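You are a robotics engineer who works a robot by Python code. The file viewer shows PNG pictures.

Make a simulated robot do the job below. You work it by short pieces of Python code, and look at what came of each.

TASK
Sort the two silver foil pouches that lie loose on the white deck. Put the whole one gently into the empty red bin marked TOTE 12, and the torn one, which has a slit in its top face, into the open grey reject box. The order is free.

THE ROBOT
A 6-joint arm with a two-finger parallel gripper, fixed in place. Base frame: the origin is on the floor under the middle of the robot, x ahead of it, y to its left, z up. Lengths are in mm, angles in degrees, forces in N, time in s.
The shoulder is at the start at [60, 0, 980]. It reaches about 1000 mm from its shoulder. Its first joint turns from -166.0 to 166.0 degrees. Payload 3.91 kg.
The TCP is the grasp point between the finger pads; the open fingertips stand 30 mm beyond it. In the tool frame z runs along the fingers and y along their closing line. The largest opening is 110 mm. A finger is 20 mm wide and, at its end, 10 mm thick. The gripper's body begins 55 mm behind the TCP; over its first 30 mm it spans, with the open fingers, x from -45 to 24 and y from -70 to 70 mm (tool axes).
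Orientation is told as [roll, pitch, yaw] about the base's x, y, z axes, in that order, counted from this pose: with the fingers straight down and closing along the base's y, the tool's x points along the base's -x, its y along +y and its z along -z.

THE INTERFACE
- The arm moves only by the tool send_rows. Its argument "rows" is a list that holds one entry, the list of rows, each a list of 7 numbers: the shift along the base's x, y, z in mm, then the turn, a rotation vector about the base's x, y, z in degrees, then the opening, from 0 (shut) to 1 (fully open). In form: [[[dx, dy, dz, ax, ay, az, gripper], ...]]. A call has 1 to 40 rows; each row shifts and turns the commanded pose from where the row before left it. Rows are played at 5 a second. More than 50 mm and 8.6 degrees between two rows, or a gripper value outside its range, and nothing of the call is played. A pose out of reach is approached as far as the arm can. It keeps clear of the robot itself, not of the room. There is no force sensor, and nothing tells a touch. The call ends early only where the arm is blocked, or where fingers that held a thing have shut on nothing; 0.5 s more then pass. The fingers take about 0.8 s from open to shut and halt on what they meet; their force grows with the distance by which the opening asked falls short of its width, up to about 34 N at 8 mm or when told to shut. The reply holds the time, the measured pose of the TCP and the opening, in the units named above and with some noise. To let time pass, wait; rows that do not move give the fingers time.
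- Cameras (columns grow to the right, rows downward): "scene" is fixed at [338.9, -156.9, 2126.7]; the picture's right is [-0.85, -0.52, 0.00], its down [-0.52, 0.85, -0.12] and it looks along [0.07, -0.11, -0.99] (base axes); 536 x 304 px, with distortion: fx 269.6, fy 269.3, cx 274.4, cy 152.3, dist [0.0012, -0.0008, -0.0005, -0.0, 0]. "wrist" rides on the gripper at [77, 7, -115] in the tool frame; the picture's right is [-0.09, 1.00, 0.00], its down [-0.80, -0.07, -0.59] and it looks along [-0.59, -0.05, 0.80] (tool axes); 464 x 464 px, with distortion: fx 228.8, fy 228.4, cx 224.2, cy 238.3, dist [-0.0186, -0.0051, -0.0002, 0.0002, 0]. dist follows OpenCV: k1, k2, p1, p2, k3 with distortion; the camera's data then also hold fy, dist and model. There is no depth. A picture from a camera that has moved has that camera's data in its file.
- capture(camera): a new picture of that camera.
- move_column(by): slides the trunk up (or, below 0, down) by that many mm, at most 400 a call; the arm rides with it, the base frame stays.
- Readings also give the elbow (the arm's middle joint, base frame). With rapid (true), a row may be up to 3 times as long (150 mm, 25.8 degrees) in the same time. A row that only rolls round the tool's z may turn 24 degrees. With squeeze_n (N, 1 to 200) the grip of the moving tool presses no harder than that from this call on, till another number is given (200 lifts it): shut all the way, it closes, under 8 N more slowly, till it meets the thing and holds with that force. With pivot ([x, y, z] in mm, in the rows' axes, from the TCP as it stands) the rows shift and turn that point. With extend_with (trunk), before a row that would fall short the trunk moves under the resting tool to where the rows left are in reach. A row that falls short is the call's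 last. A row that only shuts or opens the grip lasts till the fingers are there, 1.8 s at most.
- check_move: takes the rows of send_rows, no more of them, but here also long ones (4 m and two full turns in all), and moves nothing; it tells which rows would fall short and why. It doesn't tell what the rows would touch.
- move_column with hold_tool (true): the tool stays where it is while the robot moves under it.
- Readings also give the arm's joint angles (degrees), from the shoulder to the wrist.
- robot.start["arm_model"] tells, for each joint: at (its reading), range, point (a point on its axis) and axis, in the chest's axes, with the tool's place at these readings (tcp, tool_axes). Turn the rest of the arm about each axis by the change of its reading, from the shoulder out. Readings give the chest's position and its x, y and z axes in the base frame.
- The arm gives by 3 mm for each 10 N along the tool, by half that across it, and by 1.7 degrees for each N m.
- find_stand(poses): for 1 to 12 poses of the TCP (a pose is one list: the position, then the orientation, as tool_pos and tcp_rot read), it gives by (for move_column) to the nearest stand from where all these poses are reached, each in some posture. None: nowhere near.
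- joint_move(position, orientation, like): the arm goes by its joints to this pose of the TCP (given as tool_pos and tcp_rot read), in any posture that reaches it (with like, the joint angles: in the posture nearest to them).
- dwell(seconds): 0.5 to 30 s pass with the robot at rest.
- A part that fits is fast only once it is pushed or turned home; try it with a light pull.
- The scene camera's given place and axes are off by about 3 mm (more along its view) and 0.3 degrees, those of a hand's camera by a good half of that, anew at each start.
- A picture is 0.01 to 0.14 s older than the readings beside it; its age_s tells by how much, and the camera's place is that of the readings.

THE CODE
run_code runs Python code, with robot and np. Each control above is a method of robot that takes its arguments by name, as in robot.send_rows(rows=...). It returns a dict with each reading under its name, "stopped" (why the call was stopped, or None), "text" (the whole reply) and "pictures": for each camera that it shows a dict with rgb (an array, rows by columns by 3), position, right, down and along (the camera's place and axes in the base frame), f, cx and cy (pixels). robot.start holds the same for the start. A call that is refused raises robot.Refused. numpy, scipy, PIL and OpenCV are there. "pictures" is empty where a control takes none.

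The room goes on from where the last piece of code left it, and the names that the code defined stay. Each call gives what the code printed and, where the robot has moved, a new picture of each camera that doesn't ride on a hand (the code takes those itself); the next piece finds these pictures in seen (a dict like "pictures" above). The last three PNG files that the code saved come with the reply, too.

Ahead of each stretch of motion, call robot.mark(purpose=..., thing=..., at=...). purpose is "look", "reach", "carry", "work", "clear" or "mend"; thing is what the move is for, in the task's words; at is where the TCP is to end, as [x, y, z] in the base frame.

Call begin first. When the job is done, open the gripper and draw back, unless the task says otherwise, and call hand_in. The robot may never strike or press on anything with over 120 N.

Request:
begin()

```text
The code runs in /workdir/runs/start0.
t: 0.0
tool_pos: [356.4, -31.5, 1100.7]
tcp_rot: [0.1, -0.1, 0.1]
opening: 110.0
joint angles: [-6.7, -0.9, 0.0, 99.7, 0.0, 81.2, 6.7]
elbow: [1.9, -4.9, 1408.6]
trunk travel left (down, up): [-395.0, 145.0]
chest position: [0.1, 0.4, 979.3]
chest axes: [[1.0, 0.0, 0.0], [0.0, 1.0, 0.0], [0.0, 0.0, 1.0]]
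at 0 s; pictures: scene
```

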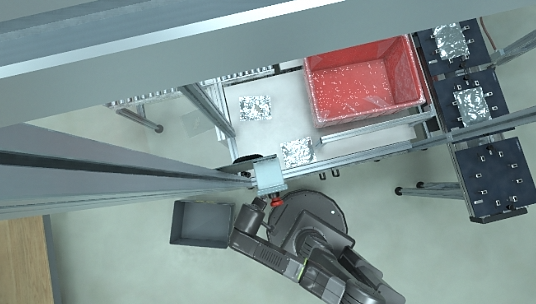

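```python
from PIL import Image
import cv2
print(robot.start.keys())
print(robot.start['text'])
print(robot.start['arm_model'])
s=robot.capture(camera='scene')['pictures']['scene']
w=robot.capture(camera='wrist')['pictures']['wrist']
for p in (s,w):
    print({k:v for k,v in p.items() if k!='rgb'})
Image.fromarray(s['rgb']).resize((536*3,304*3),Image.LANCZOS).save('s.png')
Image.fromarray(w['rgb']).resize((464*2,464*2),Image.LANCZOS).save('w.png')
```

```text
dict_keys(['stopped', 'text', 't', 'tool_pos', 'tcp_rot', 'opening', 'joint angles', 'elbow', 'trunk travel left (down, up)', 'chest position', 'chest axes', 'pictures', 'arm_model'])
t: 0.0
tool_pos: [356.4, -31.5, 1100.7]
tcp_rot: [0.1, -0.1, 0.1]
opening: 110.0
joint angles: [-6.7, -0.9, 0.0, 99.7, 0.0, 81.2, 6.7]
elbow: [1.9, -4.9, 1408.6]
trunk travel left (down, up): [-395.0, 145.0]
chest position: [0.1, 0.4, 979.3]
chest axes: [[1.0, 0.0, 0.0], [0.0, 1.0, 0.0], [0.0, 0.0, 1.0]]
{'at': [-6.73, -0.92, 0.0, 99.7, -0.02, 81.17, 6.67], 'range': [[-164.0, 164.0], [-84.0, 118.0], [0.0, 0.0], [2.0, 152.0], [-164.0, 164.0], [-115.0, 115.0], [-172.0, 172.0]], 'point': [[60.0, 0.0, -179.9], [60.0, 0.0, 0.1], [58.0, -0.2, 129.1], [3.5, -6.6, 429.3], [109.0, 5.8, 362.3], [356.9, -30.5, 324.9], [356.9, -30.5, 254.9]], 'axis': [[0.0, 0.0, -1.0], [-0.1171, 0.9931, 0.0], [0.0, 0.0, 0.0], [-0.1171, 0.9931, 0.0], [0.9815, 0.1158, -0.1526], [-0.1172, 0.9931, -0.0004], [0.0009, -0.0003, -1.0]], 'slides': [False, False, False, False, False, False, False], 'tcp': [357.1, -30.5, 119.9], 'tool_axes': [[-1.0, -0.0011, -0.0009], [-0.0011, 1.0, -0.0003], [0.0009, -0.0003, -1.0]]}
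{'position': array([ 338.9, -156.9, 2126.7]), 'right': array([-0.8524, -0.523 ,  0.    ]), 'down': array([-0.5189,  0.8457, -0.1244]), 'along': array([ 0.065 , -0.106 , -0.9922]), 'f': 269.6, 'cx': 274.4, 'cy': 152.3, 'fy': 269.3, 'dist': array([ 0.0012, -0.0008, -0.0005, -0.    ,  0.    ]), 'model': 'radial', 'age_s': 0.091}
{'position': array([ 280.1,  -22.9, 1215. ]), 'right': array([ 8.660e-02,  9.962e-01, -3.000e-04]), 'down': array([ 0.7994, -0.0693,  0.5967]), 'along': array([ 0.5945, -0.0519, -0.8025]), 'f': 228.8, 'cx': 224.2, 'cy': 238.3, 'fy': 228.4, 'dist': array([-0.0186, -0.0051, -0.0002,  0.0002,  0.    ]), 'model': 'radial', 'age_s': 0.043}
at 0 s; pictures: s.png, w.png
```

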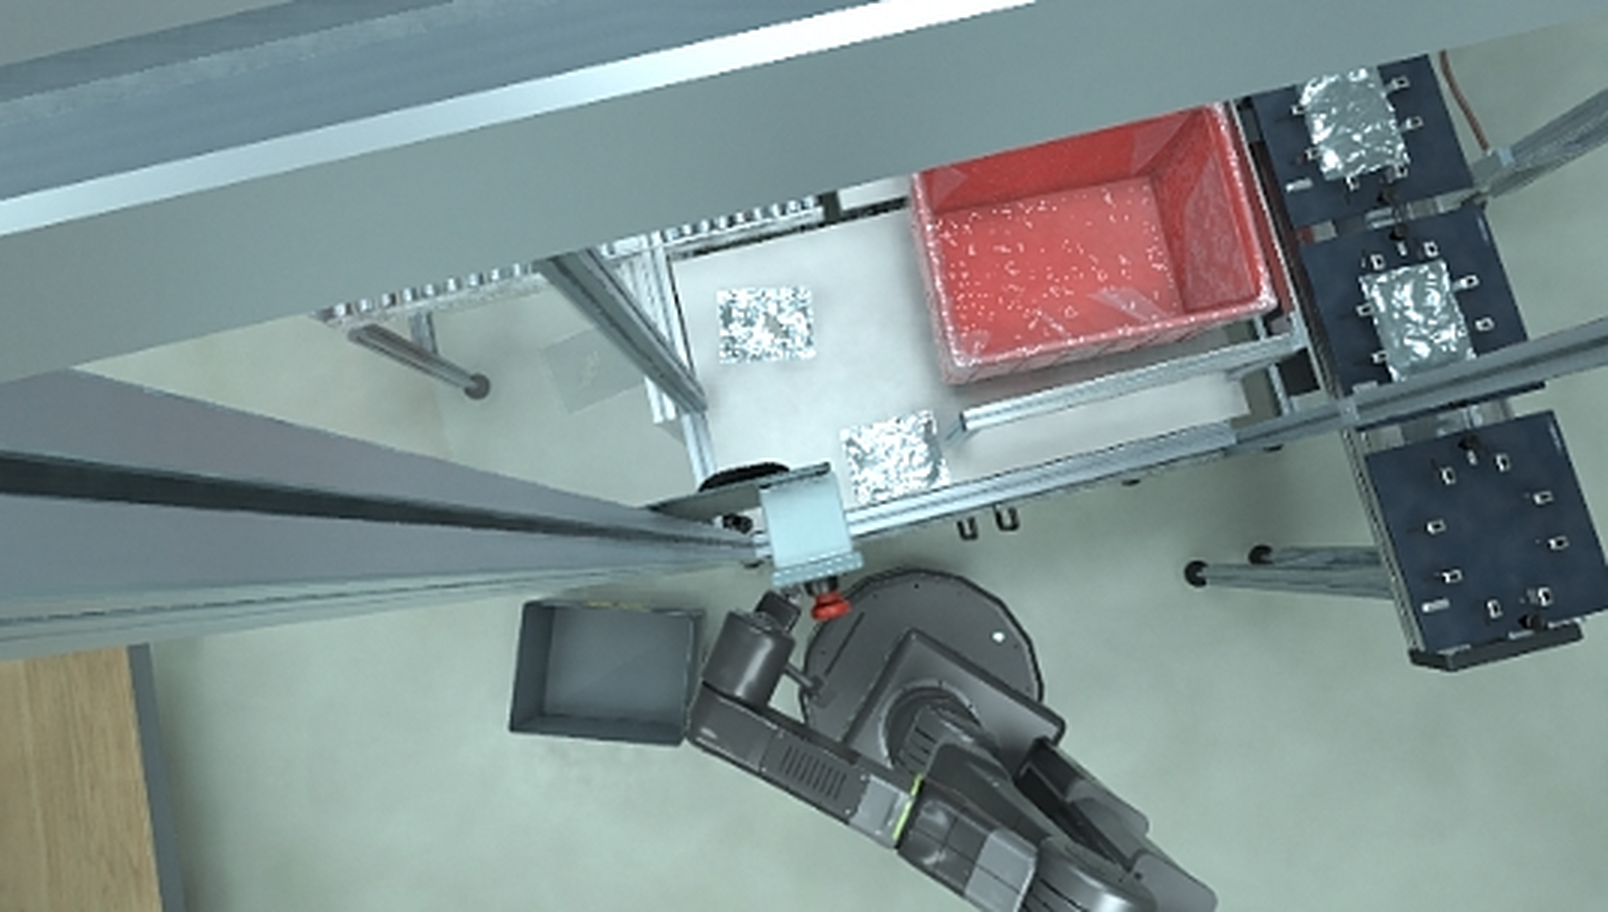

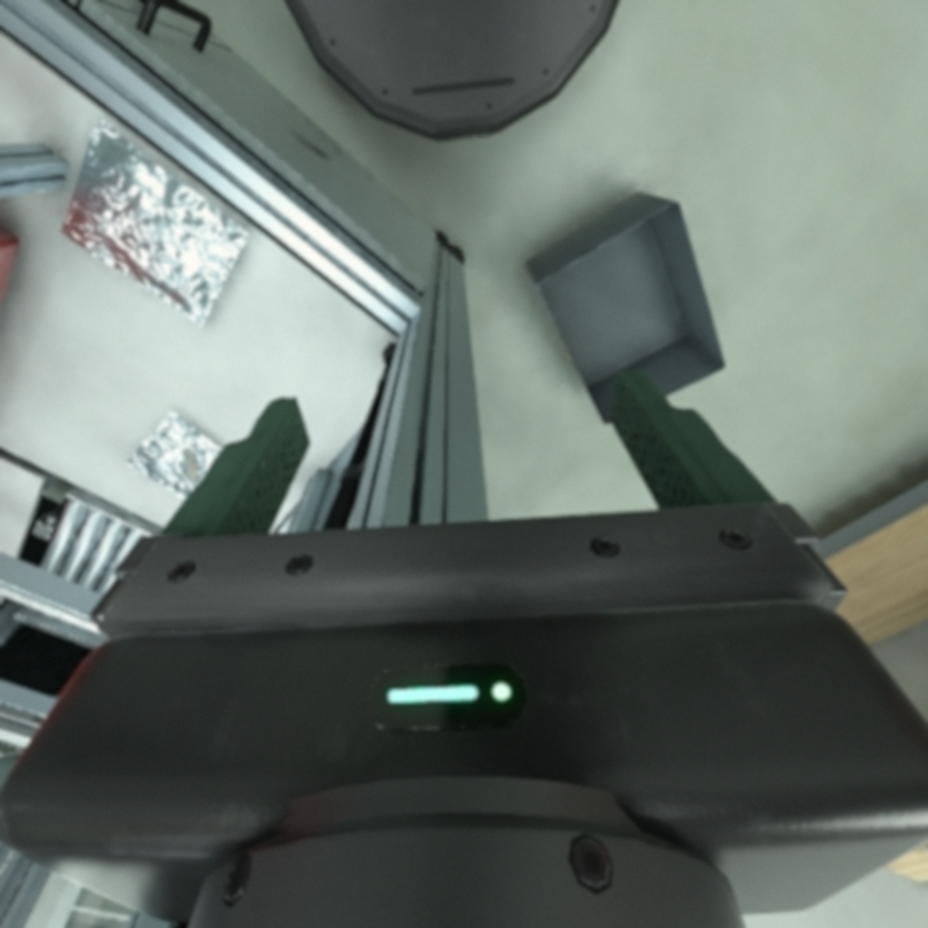

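```python
def ray(p,u,v):
    K=np.array([[p['f'],0,p['cx']],[0,p['fy'],p['cy']],[0,0,1]])
    n=cv2.undistortPoints(np.array([[[u,v]]],float),K,np.array(p['dist']))[0,0]
    d=n[0]*p['right']+n[1]*p['down']+p['along']
    return np.array(p['position']),d/np.linalg.norm(d)
def onz(p,u,v,z):
    o,d=ray(p,u,v); return o+d*(z-o[2])/d[2]
def proj(p,X):
    X=np.atleast_2d(X)-p['position']
    c=np.stack([X@p['right'],X@p['down'],X@p['along']],1)
    K=np.array([[p['f'],0,p['cx']],[0,p['fy'],p['cy']],[0,0,1]])
    return cv2.projectPoints(c,np.zeros(3),np.zeros(3),K,np.array(p['dist']))[0][:,0]
def tri(*obs):
    A=np.zeros((3,3));b=np.zeros(3);R=[]
    for p,u,v in obs:
        o,d=ray(p,u,v);M=np.eye(3)-np.outer(d,d);A+=M;b+=M@o;R.append((o,M))
    X=np.linalg.solve(A,b)
    return X.round(1),[round(float(np.linalg.norm(M@(X-o))),1) for o,M in R]
def avg(cam,n=8):
    ps=[robot.capture(camera=cam)['pictures'][cam] for _ in range(n)]
    p=dict(ps[-1]);p['rgb']=np.mean([q['rgb'].astype(float) for q in ps],0).round().astype(np.uint8)
    for k in ('position','right','down','along'): p[k]=np.mean([q[k] for q in ps],0)
    return p
from PIL import ImageDraw
def crop(p,x0,y0,x1,y1,k,name,step=10,grid=True):
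    im=Image.fromarray(p['rgb'][y0:y1,x0:x1]).resize(((x1-x0)*k,(y1-y0)*k),Image.BICUBIC)
    d=ImageDraw.Draw(im)
    for x in range((x0//step+1)*step,x1,step):
        X=(x-x0+.5)*k; d.line([X,0,X,8],fill=(255,255,0)); d.text((X-8,9),str(x),fill=(255,0,255))
        if grid:
            for y in range((y0//step+1)*step,y1,step):
                Y=(y-y0+.5)*k; d.ellipse([X-1,Y-1,X+1,Y+1],fill=(255,0,255))
    for y in range((y0//step+1)*step,y1,step):
        Y=(y-y0+.5)*k; d.line([0,Y,8,Y],fill=(255,255,0)); d.text((9,Y-5),str(y),fill=(255,0,255))
    im.save(name)
s0=avg('scene');w0=avg('wrist')
crop(s0,200,70,350,220,7,'a.png')
crop(w0,0,0,250,280,4,'b.png',20)
crop(s0,228,85,283,130,20,'c.png',grid=False)
```

```text
at 0 s; pictures: a.png, b.png, c.png
```

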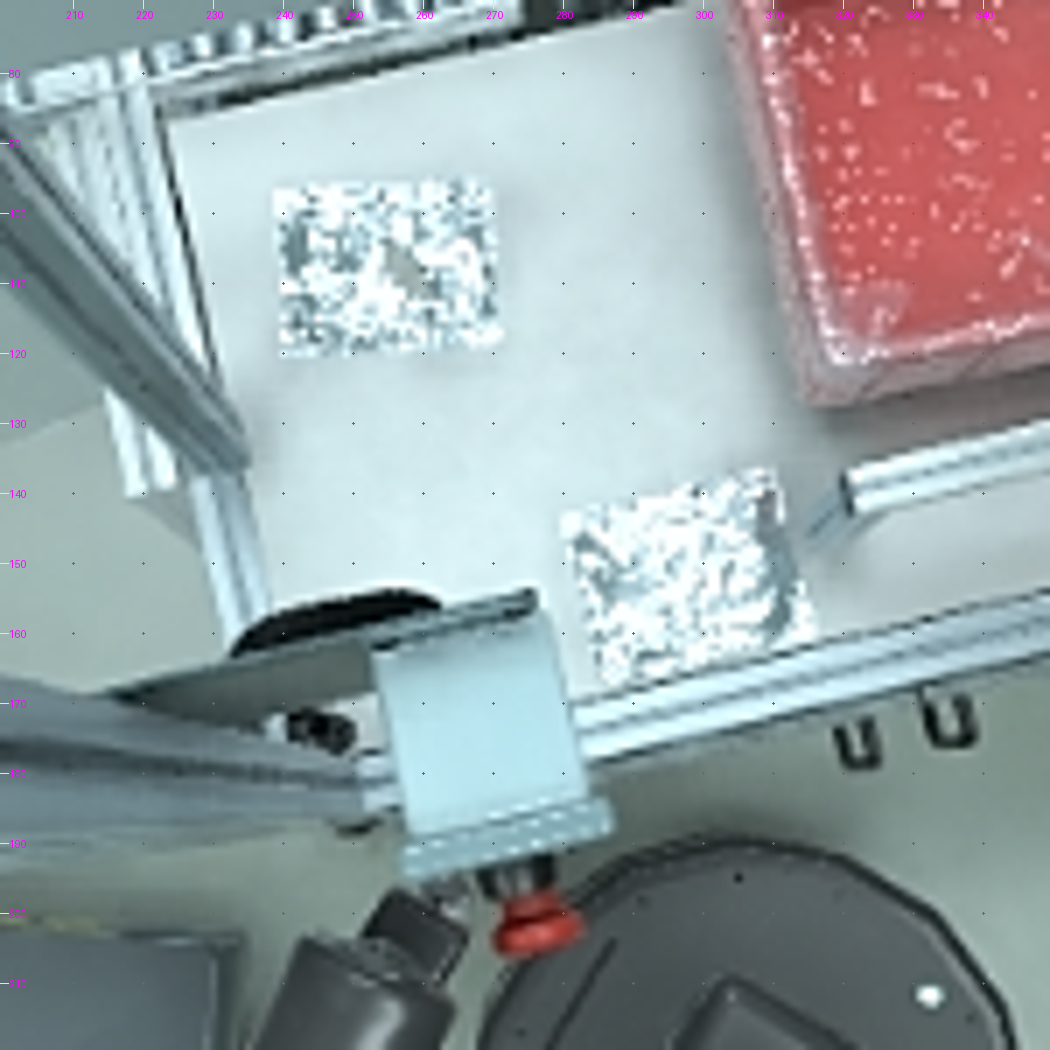

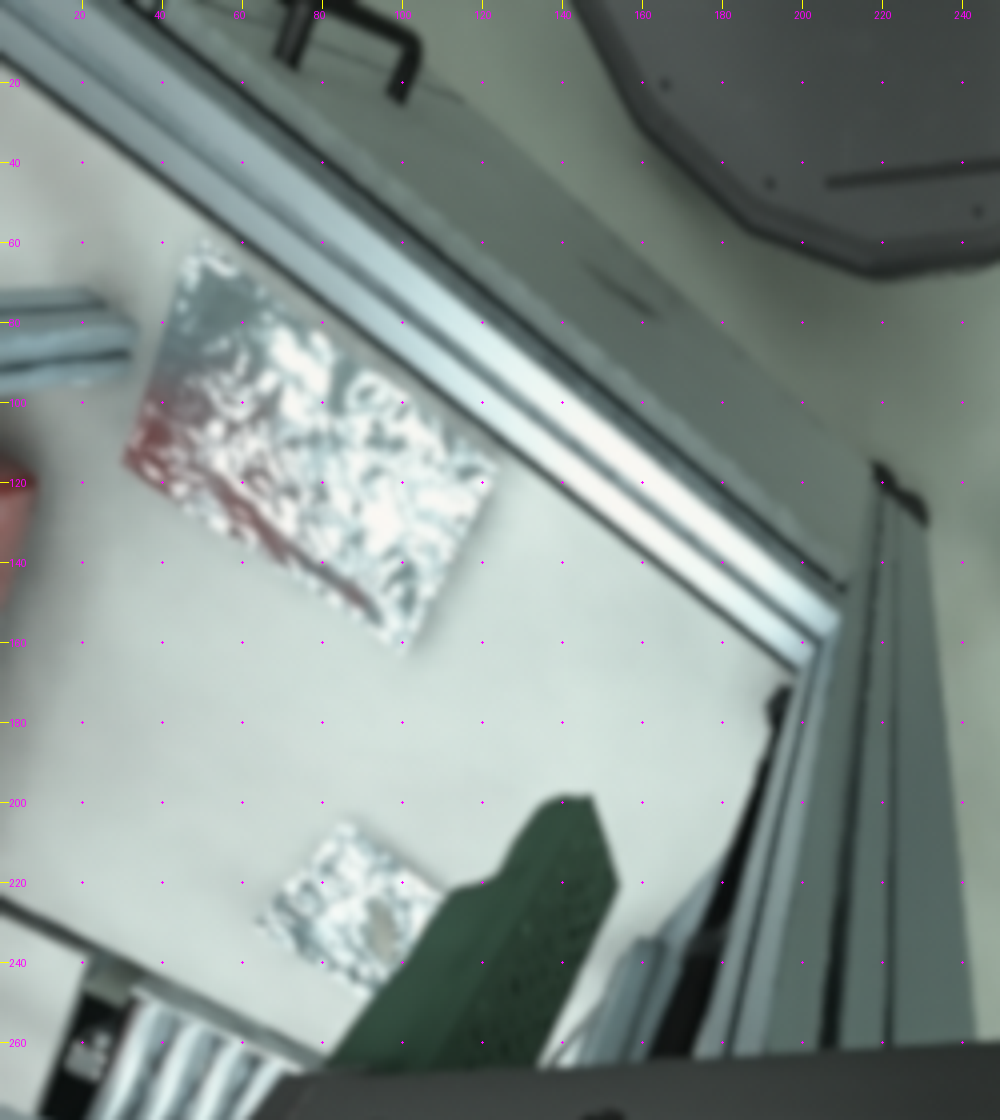

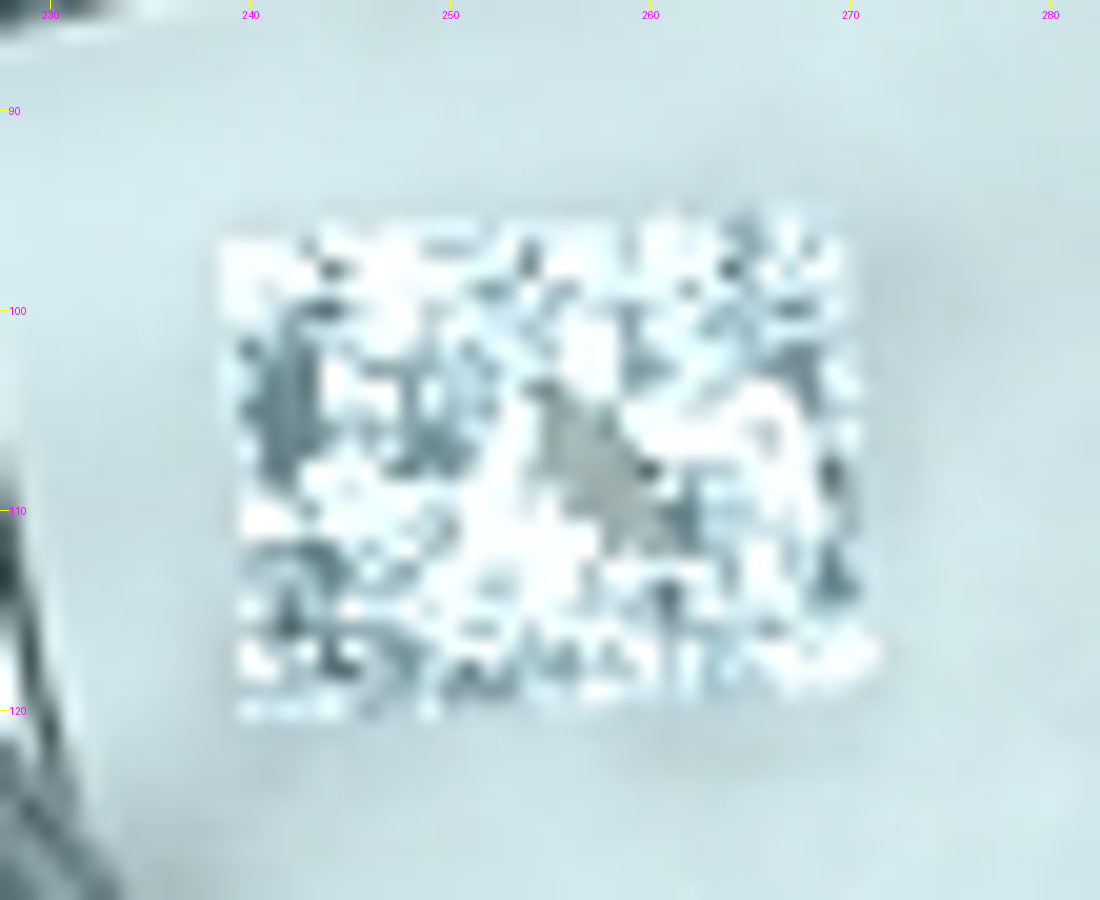

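```python
for n,a,b in [('A',(279.5,142.5),(101,163)),('B',(310,136),(30,115)),('C',(316,160.5),(48,58)),('D',(285,167.5),(125,116)),
 ('f1',(271.5,119),(86,204)),('f2',(270,94.5),(63,230)),('slit',(257.5,108.3),(94.5,231.5))]:
    print(n,tri((s0,*a),(w0,*b)))
crop(s0,150,180,300,280,7,'a.png')
crop(w0,240,70,400,230,6,'b.png',10)
crop(s0,290,15,460,175,7,'c.png')
```

```text
A (array([ 450.3, -382.2,  589.5]), [6.6, 6.6])
B (array([ 317.9, -508.9,  591.6]), [4.2, 4.2])
C (array([ 215.3, -405.3,  590.2]), [3.4, 3.4])
D (array([ 346.1, -277.4,  583.2]), [4.0, 4.0])
f1 (array([ 561.8, -472.2,  602.5]), [8.3, 8.3])
f2 (array([ 646.9, -592.4,  602.1]), [9.1, 9.1])
slit (array([ 660.7, -483.5,  608.8]), [5.7, 5.7])
at 0 s; pictures: a.png, b.png, c.png
```

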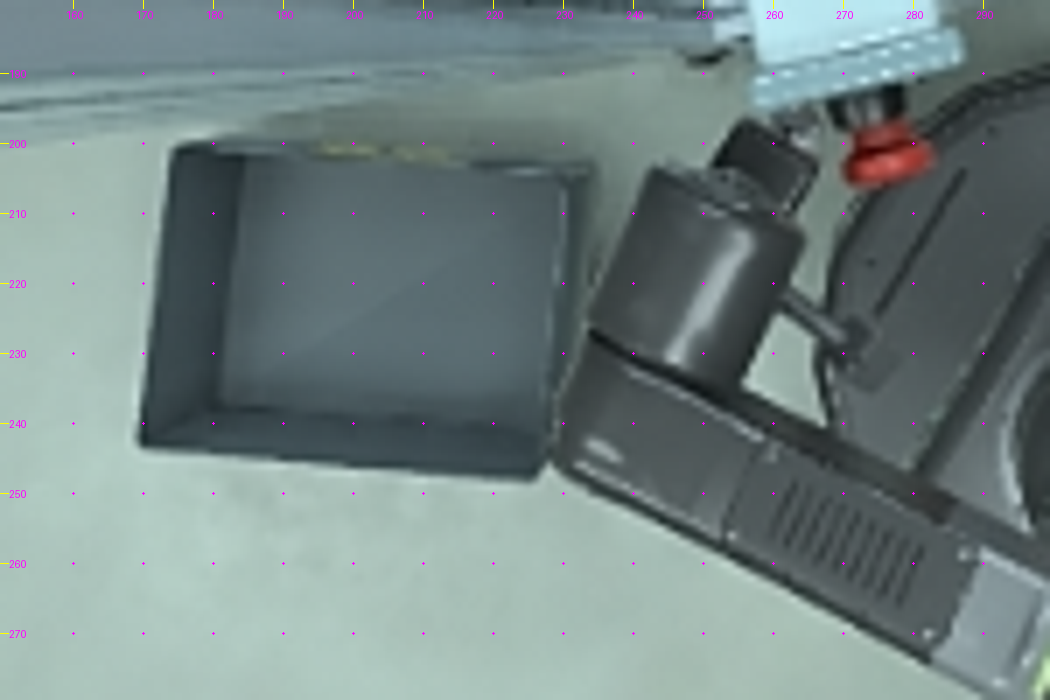

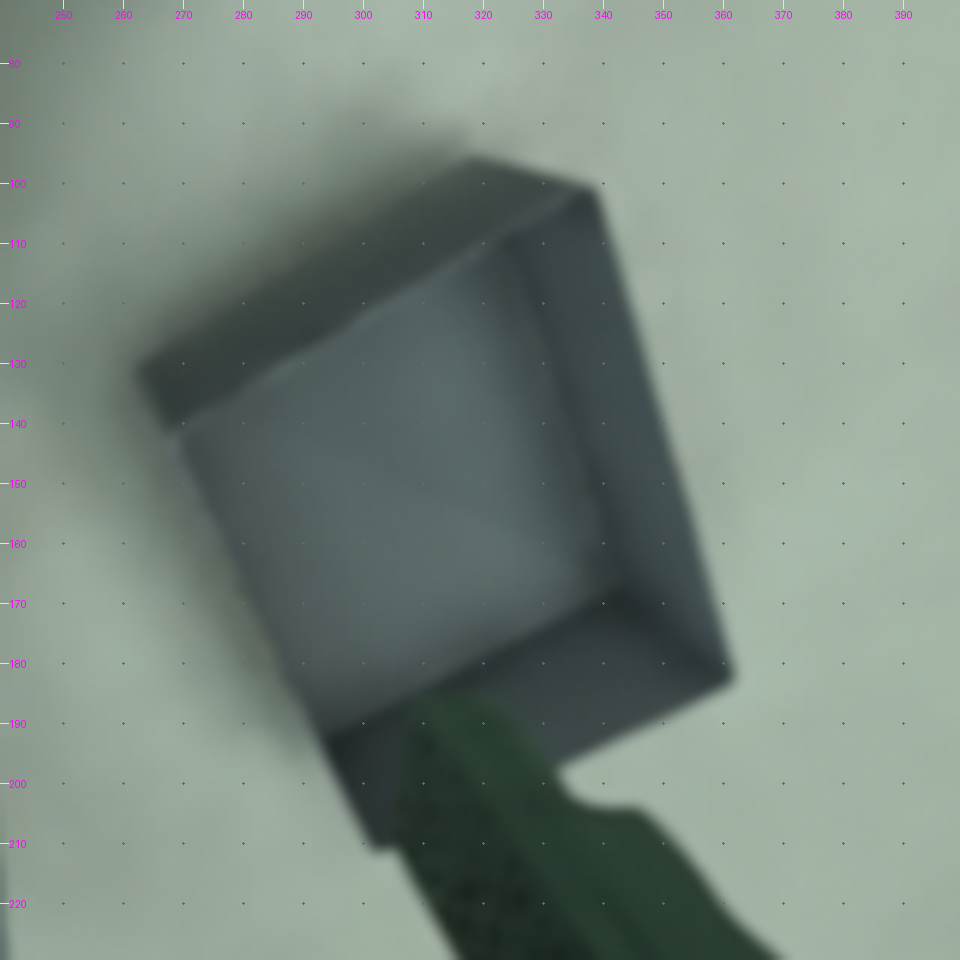

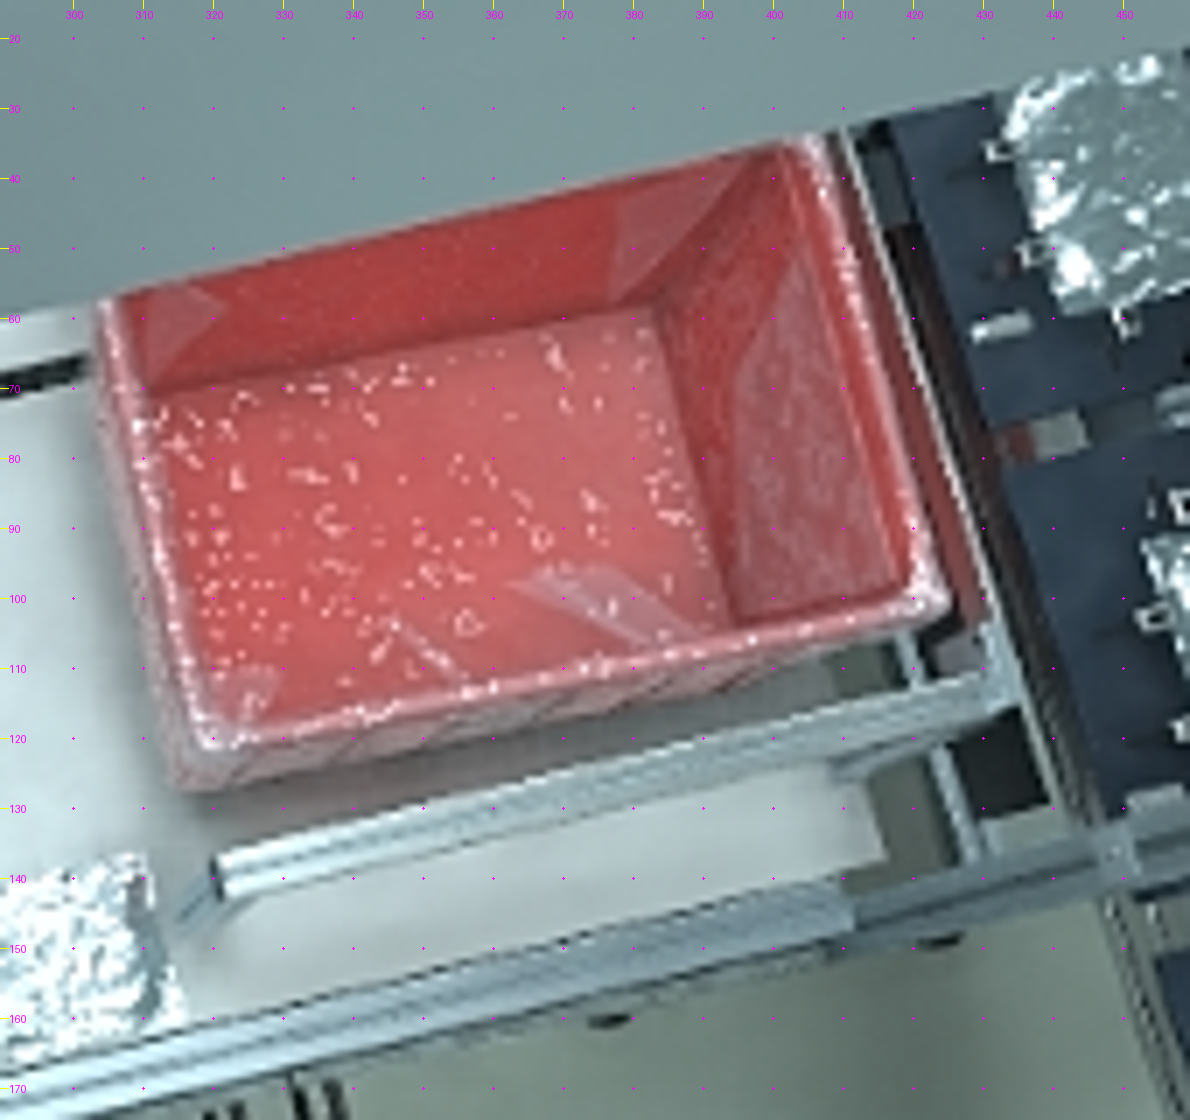

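```python
for n,a,b in [('box top near R',(230,204),(268,142)),('box top near L',(226.5,248),(339,101)),('box top far L',(169,243),(362,183)),('box top far R',(174,200.5),(302,211.5)),
 ('box bot near R',(234,203),(262,131)),('box bot far L',(180.5,237.5),(344,167)),
 ('rail foot',(315.5,147.5),(33,80)),('bin corner',(314,127),(9,119)),('post foot',(250,188),(229,128)),('post2 foot',(235,136),(160,234))]:
    print(n,tri((s0,*a),(w0,*b)))
# top view at the deck height
def topview(p,z,x0,x1,y0,y1,res,name,step=100):
    xs=np.arange(x1,x0,-res);ys=np.arange(y1,y0,-res)
    X,Y=np.meshgrid(xs,ys,indexing='ij')
    P=np.stack([X.ravel(),Y.ravel(),np.full(X.size,z)],1).astype(float)
    c=P-p['position'];zz=c@p['along'];a=(c@p['right'])/zz;b=(c@p['down'])/zz
    k1,k2,p1,p2,k3=p['dist'];r2=a*a+b*b;g=1+k1*r2+k2*r2*r2
    u=p['f']*(a*g+2*p1*a*b+p2*(r2+2*a*a))+p['cx'];v=p['fy']*(b*g+p1*(r2+2*b*b)+2*p2*a*b)+p['cy']
    u[(zz<=0)|(r2>3)]=-99
    im=cv2.remap(p['rgb'],u.reshape(X.shape).astype('f4'),v.reshape(X.shape).astype('f4'),cv2.INTER_CUBIC)
    if name is None: return im
    im=Image.fromarray(im);d=ImageDraw.Draw(im)
    for x in range(int(np.ceil(x0/step))*step,x1,step):
        d.text((2,(x1-x)/res-5),'x%d'%x,fill=(255,0,255))
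        for y in range(int(np.ceil(y0/step))*step,y1,step):
            U,V=(y1-y)/res,(x1-x)/res;d.ellipse([U-2,V-2,U+2,V+2],fill=(255,0,255))
    for y in range(int(np.ceil(y0/step))*step,y1,step): d.text(((y1-y)/res-12,2),'y%d'%y,fill=(255,0,255))
    im.save(name)
topview(s0,590,-400,1100,-1300,500,1.5,'a.png')
topview(w0,590,100,900,-800,100,0.9,'b.png')
crop(s0,0,0,300,304,4,'c.png',20)
```

```text
box top near R (array([534.2, 120.9, 236.8]), [12.7, 12.7])
box top near L (array([390. , 327.1, 388.9]), [3.1, 3.1])
box top far L (array([734.5, 537.5, 271.6]), [8.2, 8.2])
box top far R (array([875.7, 299.3, 237.5]), [9.1, 9.1])
box bot near R (array([535.8, 127.3,  18.7]), [10.9, 10.9])
box bot far L (array([720.3, 523.6, 107.3]), [9.1, 9.1])
rail foot (array([ 252.3, -471.5,  575.6]), [0.7, 0.7])
bin corner (array([ 322.6, -567. ,  592.6]), [1.7, 1.7])
post foot (array([495.3, -33.6,  57.2]), [14.8, 14.8])
post2 foot (array([ 683.3, -273.5,  615.8]), [9.0, 9.0])
at 0 s; pictures: a.png, b.png, c.png
```

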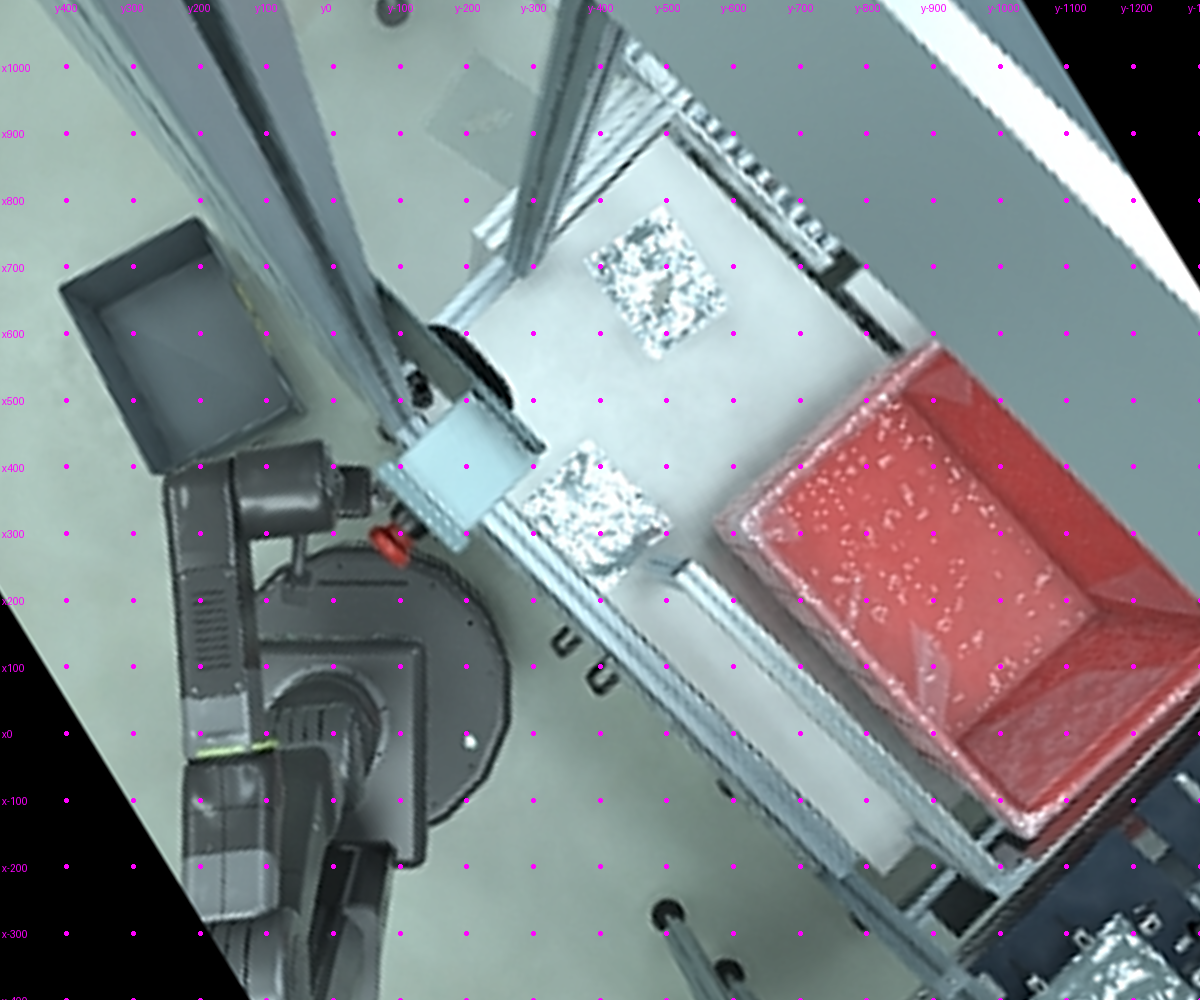

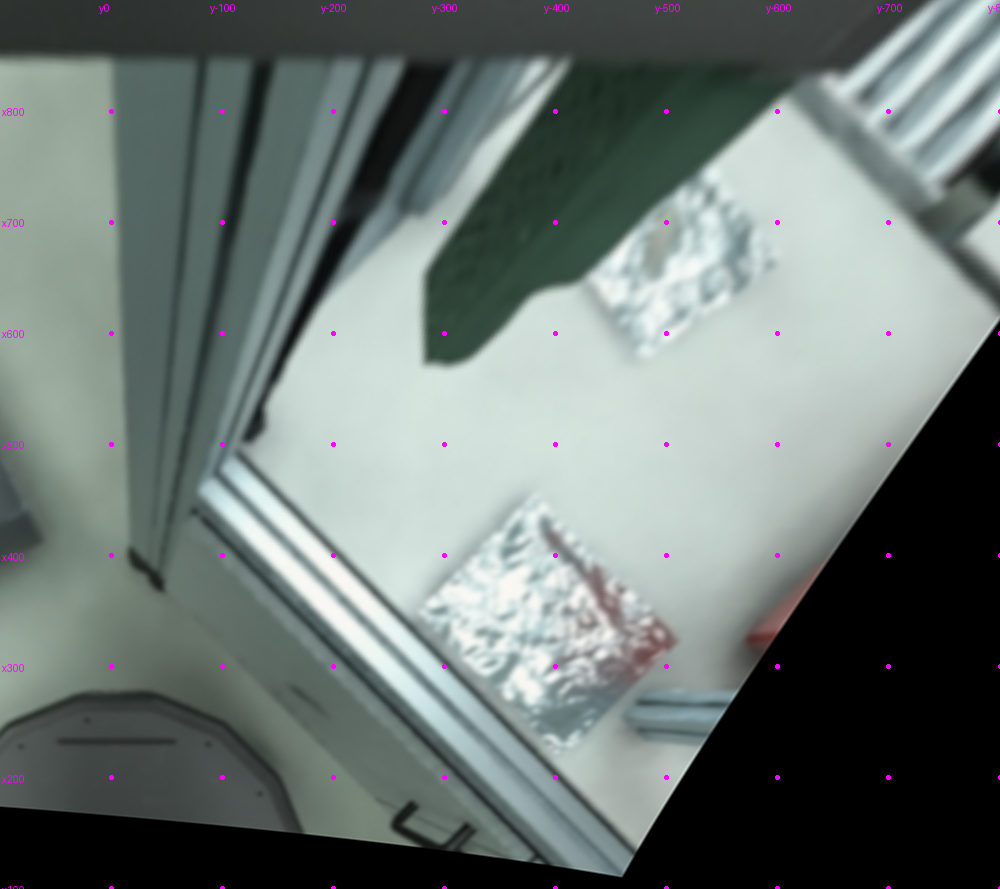

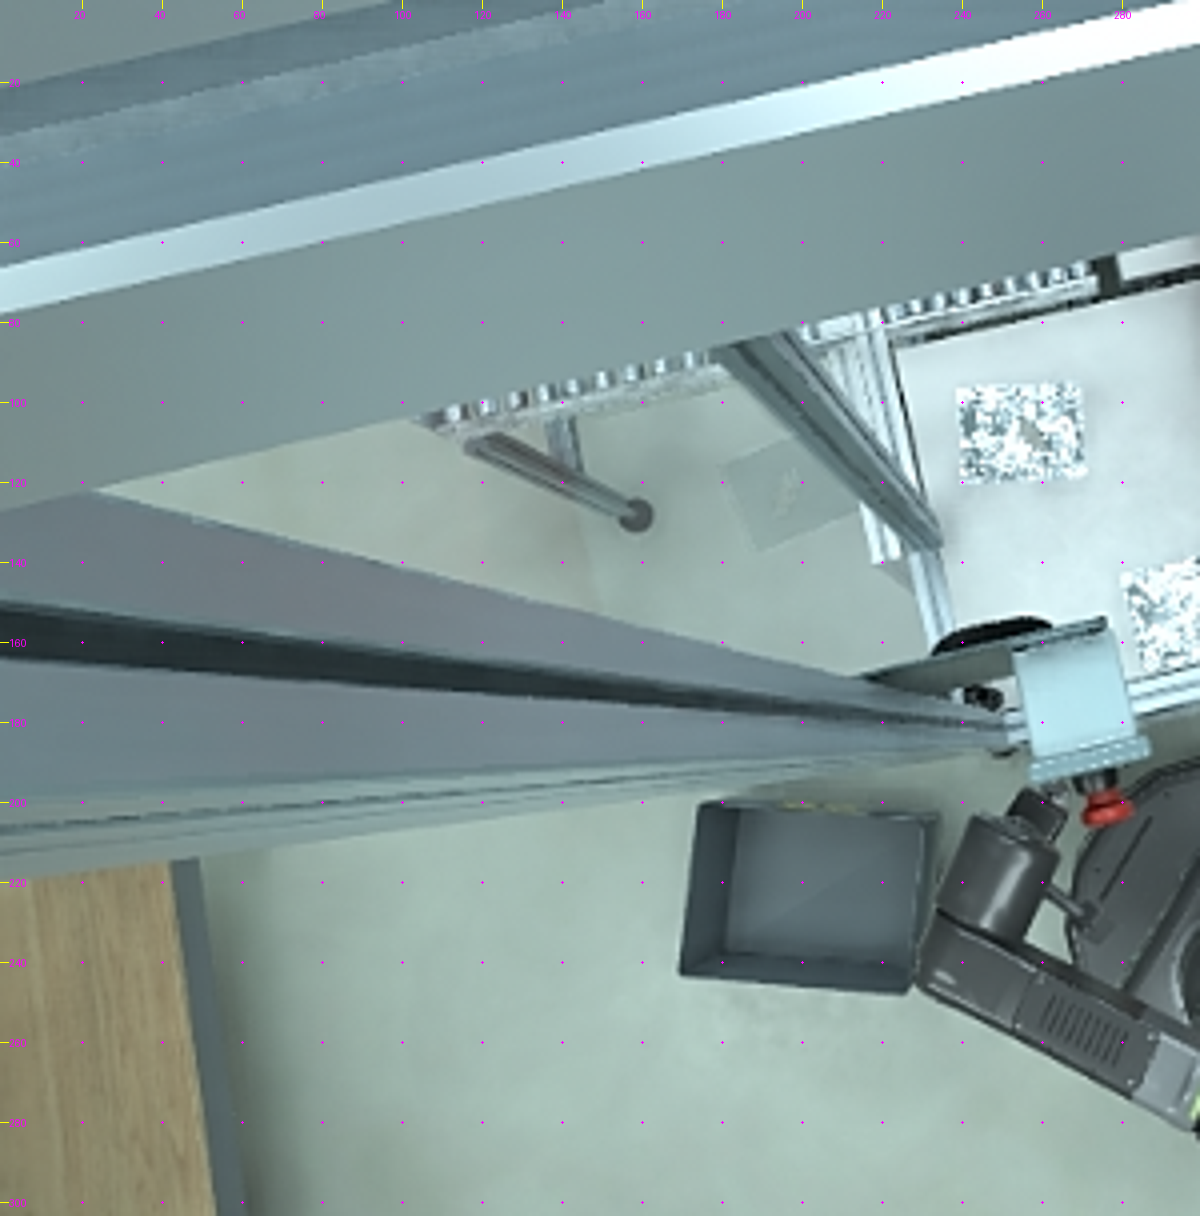

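```python
crop(s0,200,140,300,215,12,'a.png',5,False)
crop(w0,140,100,260,270,6,'b.png',10)
for z in (590,):
    a=onz(w0,0,13,z);b=onz(w0,198,167,z);print(a,b,np.degrees(np.arctan2(*(b-a)[[1,0]])))
    a=onz(s0,409,140,z);b=onz(s0,282,170.3,z);print(a,b,np.degrees(np.arctan2(*(b-a)[[1,0]])))
print(proj(s0,[338.9,-156.9,0]))
crop(s0,220,180,420,304,6,'c.png',10,False)
```

```text
[ 131.47563455 -470.03388298  590.        ] [ 491.47533096 -114.24201484  590.        ] 44.663186833750515
[-185.74537127 -788.6042591   590.        ] [ 348.54971914 -255.52374443  590.        ] 44.93480267551828
[[274.4        186.05856169]]
at 0 s; pictures: a.png, b.png, c.png
```

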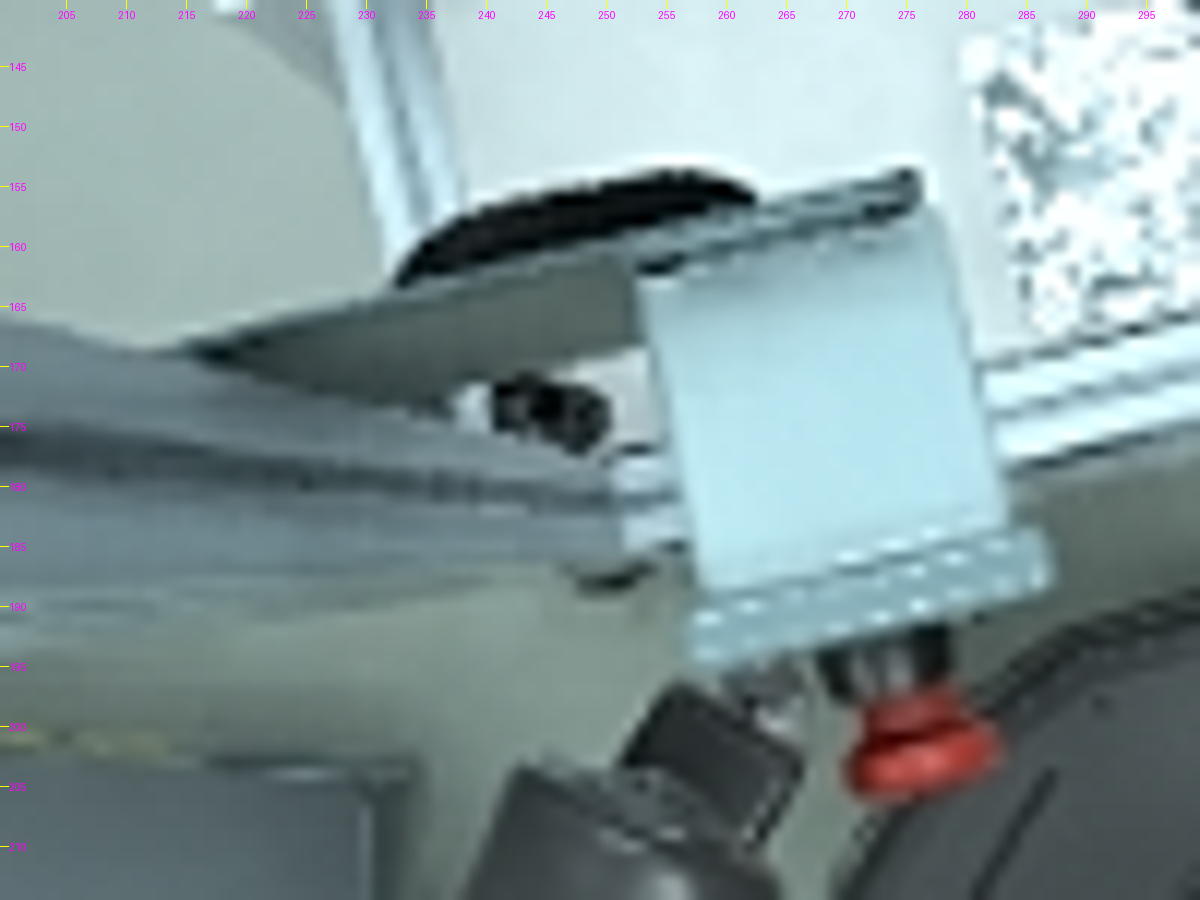

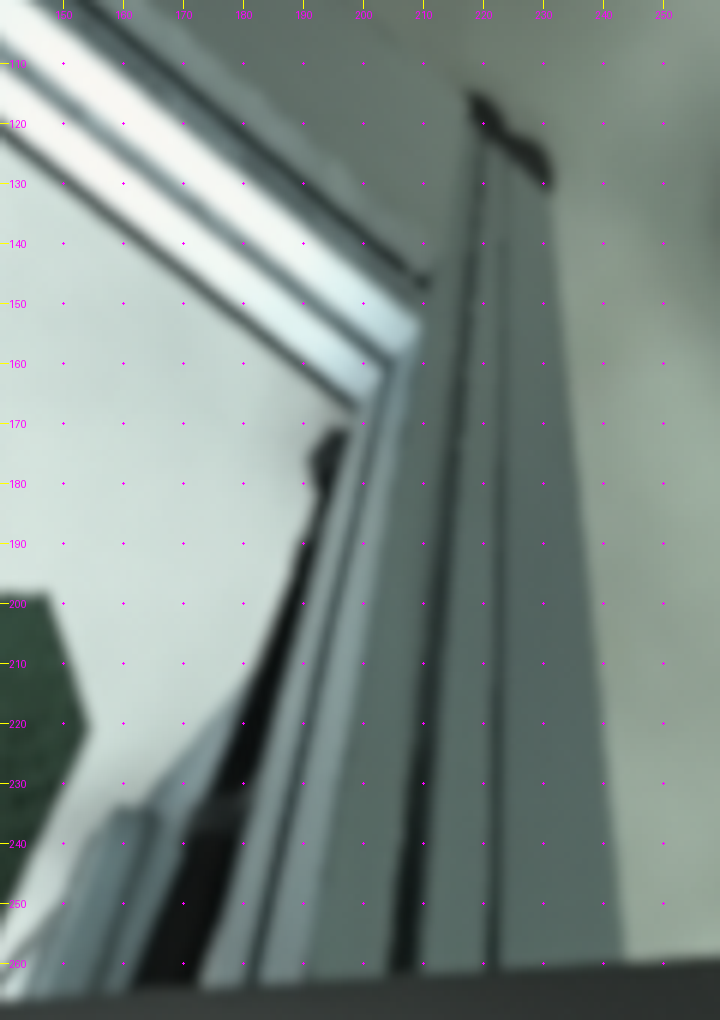

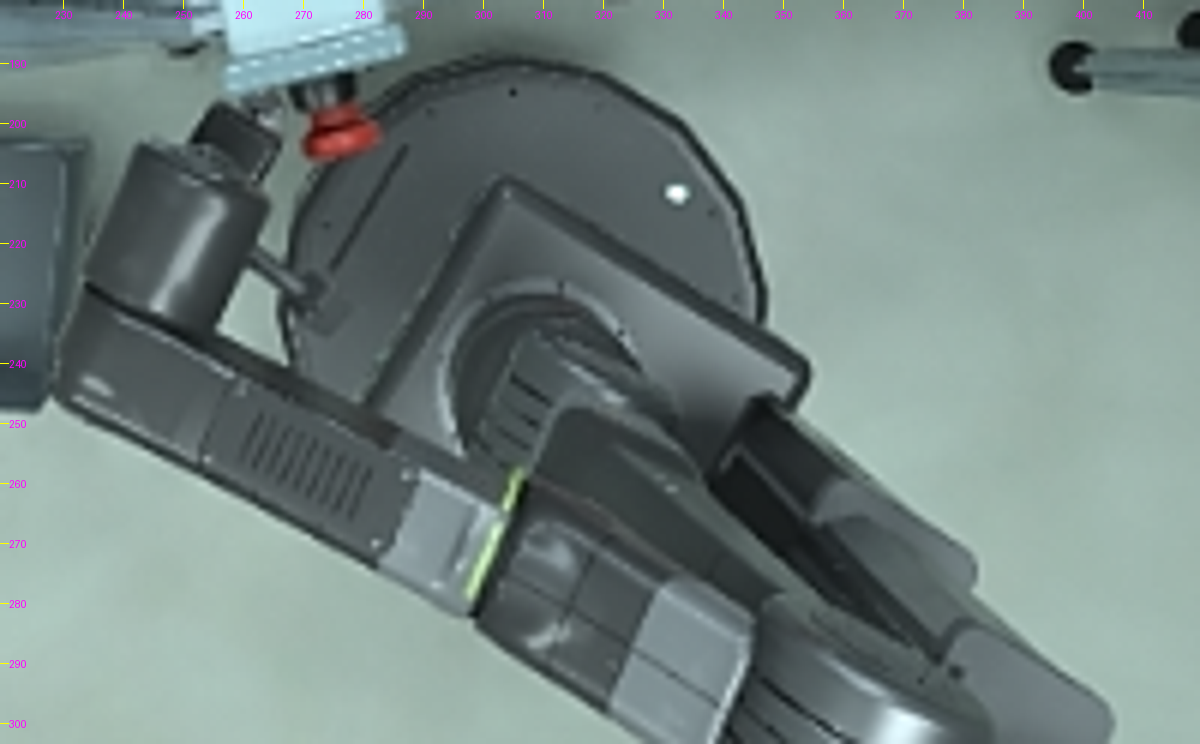

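```python
from scipy.spatial.transform import Rotation as Rot
from scipy.interpolate import CubicSpline, PchipInterpolator
from scipy.optimize import least_squares
R0=np.diag([-1.,1,-1])
def RR(rpy): return Rot.from_euler('xyz',rpy,degrees=True)
def uv(P): P=np.array(P,float); return np.array([(-P[0]-P[1])/2**.5,(P[0]-P[1])/2**.5,P[2]]).round(1)
def xy(u,v,z): return np.array([(v-u)/2**.5,(-u-v)/2**.5,z])
AM=robot.start['arm_model']
def fk(q,cz):
    Rm=np.eye(3);t=np.zeros(3);pts=[]
    for i in range(7):
        p=np.array(AM['point'][i]);a=np.array(AM['axis'][i])
        pts.append(Rm@p+t+[0,0,cz])
        if np.linalg.norm(a)>0:
            r=Rot.from_rotvec(a/np.linalg.norm(a)*np.radians(q[i]-AM['at'][i])).as_matrix()
            t=t+Rm@(p-r@p);Rm=Rm@r
        if i==4: fe=Rm@(np.array(AM['point'][5])+65*np.array(AM['axis'][5]))+t+[0,0,cz]
    return dict(tcp=Rm@np.array(AM['tcp'])+t+[0,0,cz],R=Rm@np.array(AM['tool_axes']).T,elbow=pts[3],f0=pts[4],f1=fe,wrist=pts[5])
def ik(P,rot,cz,q0):
    idx=[0,1,3,4,5,6];T=rot.as_matrix()@R0
    def full(x):
        q=np.zeros(7);q[idx]=x;return q
    def f(x):
        k=fk(full(x),cz);return np.r_[k['tcp']-P,300*Rot.from_matrix(k['R']@T.T).as_rotvec()]
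    lo,hi=np.array(AM['range'])[idx].T
    r=least_squares(f,np.clip(np.array(q0)[idx],lo+.01,hi-.01),bounds=(lo,hi))
    return full(r.x),np.linalg.norm(r.fun)
def plan(P0,r0,wps,speed=38,turn=7.0):
    # wps: (pos, Rotation, grip); smooth path with eased ends -> poses
    Ps=np.array([P0]+[w[0] for w in wps],float);Rs=[r0]+[w[1] for w in wps]
    rv=np.array([(r*r0.inv()).as_rotvec() for r in Rs]);G=np.array([cur['g']]+[w[2] for w in wps])
    d=[max(np.linalg.norm(Ps[i+1]-Ps[i])/speed,np.degrees((Rs[i+1]*Rs[i].inv()).magnitude())/turn,1e-2) for i in range(len(wps))]
    s=np.r_[0,np.cumsum(d)];cp=PchipInterpolator(s,Ps);cr=PchipInterpolator(s,rv)
    ss=np.linspace(0,s[-1],600);pp=cp(ss);rr=Rot.from_rotvec(cr(ss))
    L=np.r_[0,np.cumsum(np.maximum(np.linalg.norm(np.diff(pp,axis=0),axis=1)/speed,np.degrees((rr[1:]*rr[:-1].inv()).magnitude())/turn)+1e-9)]
    n=int(np.ceil(L[-1]))+2
    wv=np.minimum(1,np.minimum(np.arange(1,n+1),np.arange(n,0,-1))/3);tt=np.interp(np.cumsum(wv)/wv.sum()*L[-1],L,ss)
    return [(cp(t),Rot.from_rotvec(cr(t))*r0,float(np.interp(t,s,G))) for t in tt]
def torows(poses):
    P,r=cur['P'],cur['r'];rows=[]
    for Q,q,g in poses:
        rows.append([*map(float,Q-P),*map(float,(q*r.inv()).as_rotvec(degrees=True)),float(np.clip(g,0,1))]);P,r=Q,q
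    return rows
def play(poses,**kw):
    global last
    for i in range(0,len(poses),40):
        part=poses[i:i+40]
        last=robot.send_rows(rows=[torows(part)],**kw)
        cur.update(P=np.array(part[-1][0]),r=part[-1][1],g=part[-1][2])
        if last['stopped']: print('STOPPED',last['stopped']);break
    print(last['text']);return last
def show(poses,cz,q,every=2):
    for i,(P,r,g) in enumerate(poses):
        q,e=ik(P,r,cz,q);k=fk(q,cz)
        if i%every==0 or i==len(poses)-1: print(i,P.round(),r.as_euler('xyz',degrees=True).round(),'q',q.round(),'e%.0f'%e,'elb',k['elbow'].round(),'f1',k['f1'].round())
np.set_printoptions(suppress=True,linewidth=200)
cur=dict(P=np.array([356.4,-31.5,820.]),r=RR([0,0,0]),g=1.)
ps=plan(cur['P'],cur['r'],[((318,-170,812),RR([0,0,-55]),1),((332,-393,770),RR([0,0,-135]),1)])
show(ps,700,robot.start['joint angles'])
for z in (590,800,830,860):
    print(z,[uv(onz(s0,*p,z)) for p in [(313,128),(316,123),(426,102),(383,58),(395,104)]])
print([uv(onz(s0,*p,590)) for p in [(303,75),(306,72),(309,72),(412,68),(417,66)]])
```

```text
0 [354. -37. 820.] [ 0.  0. -2.] q [ -6.  -1.   0. 100.   0.  81.   8.] e0 elb [   1.   -6. 1129.] f1 [ 348.   28. 1025.]
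2 [342. -64. 819.] [  0.   0. -13.] q [ -0.  -2.   0. 101.   0.  81.  14.] e0 elb [  -6.   -0. 1128.] f1 [ 342.    1. 1024.]
4 [330. -98. 818.] [  0.   0. -27.] q [  7.  -2.   0. 101.   0.  81.  20.] e0 elb [  -7.    8. 1128.] f1 [ 338.  -33. 1023.]
6 [ 322. -132.  815.] [  0.   0. -40.] q [ 14.  -1.   0. 101.   0.  81.  27.] e0 elb [   1.   15. 1129.] f1 [ 337.  -69. 1020.]
8 [ 318. -167.  812.] [  0.   0. -54.] q [ 21.   1.   0. 100.   0.  80.  33.] e0 elb [  18.   16. 1131.] f1 [ 341. -107. 1017.]
10 [ 318. -203.  809.] [  0.   0. -67.] q [27.  4.  0. 97.  0. 79. 41.] e0 elb [  41.   10. 1133.] f1 [ 347. -145. 1014.]
12 [ 318. -240.  803.] [  0.   0. -81.] q [32.  7.  0. 95.  0. 78. 49.] e0 elb [  64.   -3. 1133.] f1 [ 353. -185. 1008.]
14 [ 320. -277.  797.] [  0.   0. -94.] q [37. 11.  0. 92.  0. 77. 58.] e0 elb [  88.  -21. 1132.] f1 [ 359. -225. 1002.]
16 [ 322. -315.  789.] [   0.    0. -108.] q [41. 15.  0. 88.  0. 76. 67.] e0 elb [ 110.  -44. 1128.] f1 [ 365. -266.  994.]
18 [ 326. -354.  780.] [   0.    0. -121.] q [45. 20.  0. 84.  0. 76. 77.] e0 elb [ 132.  -71. 1121.] f1 [ 372. -307.  985.]
20 [ 331. -386.  772.] [   0.    0. -133.] q [47. 24.  0. 80.  0. 76. 86.] e0 elb [ 149.  -95. 1113.] f1 [ 378. -342.  977.]
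21 [ 332. -393.  770.] [   0.    0. -135.] q [47. 25.  0. 79.  0. 76. 88.] e0 elb [ 152. -101. 1111.] f1 [ 380. -349.  975.]
590 [array([167.5, 624.1, 590. ]), array([191.9, 648.8, 590. ]), array([852.5, 620.1, 590. ]), array([683.4, 941.3, 590. ]), array([671.8, 651.1, 590. ])]
800 [array([127. , 586.7, 800. ]), array([148.1, 608.1, 800. ]), array([718.4, 583.3, 800. ]), array([572.4, 860.6, 800. ]), array([562.4, 610. , 800. ])]
830 [array([121.2, 581.4, 830. ]), array([141.8, 602.2, 830. ]), array([699.2, 578. , 830. ]), array([556.6, 849. , 830. ]), array([546.8, 604.1, 830. ])]
860 [array([115.4, 576.1, 860. ]), array([135.6, 596.4, 860. ]), array([680.1, 572.8, 860. ]), array([540.7, 837.5, 860. ]), array([531.2, 598.3, 860. ])]
[array([190.1, 949.9, 590. ]), array([212.1, 963.9, 590. ]), array([229.5, 959.7, 590. ]), array([834.1, 840.3, 590. ]), array([866.9, 845.3, 590. ])]
at 0 s; pictures: none, as the robot has not moved
```

```python
robot.mark(purpose='reach',thing='whole silver foil pouch',at=[332,-393,770])
r=robot.move_column(by=-280);print(r['text'])
w1=avg('wrist');s1=avg('scene')
cur=dict(P=np.array(r['tool_pos'],float),r=RR(r['tcp_rot']),g=1.)
ps=plan(cur['P'],cur['r'],[((318,-170,812),RR([0,0,-55]),1),((332,-393,770),RR([0,0,-135]),1)],turn=8)
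c=robot.check_move(rows=[torows(ps)]);print(c['text'])
if not r['stopped'] and abs(r['tool_pos'][2]-820)<10:
    play(ps)
w2=avg('wrist');s2=avg('scene')
crop(w1,0,0,464,464,2,'a.png',20,False);crop(w2,0,0,464,464,2,'b.png',20,False)
```

```text
t: 4.7
tool_pos: [356.3, -29.9, 820.2]
tcp_rot: [0.1, -0.1, 0.1]
opening: 110.0
joint angles: [-6.7, -1.0, 0.0, 99.7, 0.0, 81.2, 6.7]
elbow: [2.1, -6.5, 1125.7]
trunk travel left (down, up): [-115.0, 425.0]
chest position: [1.2, 0.1, 699.3]
chest axes: [[1.0, 0.0, 0.0], [0.0, 1.0, 0.0], [0.0, 0.0, 1.0]]
every row is in reach
t: 9.5
tool_pos: [332.7, -393.8, 770.0]
tcp_rot: [-0.3, 0.0, -135.1]
opening: 110.0
joint angles: [47.4, 25.0, 0.0, 78.8, -0.1, 76.4, 87.7]
elbow: [152.4, -99.2, 1109.4]
joints allow a turn about the tool's z of: [80.0, -260.0]
trunk travel left (down, up): [-115.0, 425.0]
chest position: [0.0, -1.0, 698.5]
chest axes: [[1.0, 0.0, -0.0004], [0.0, 1.0, 0.0011], [0.0004, -0.0011, 1.0]]
at 10 s; pictures: scene, a.png, b.png
```

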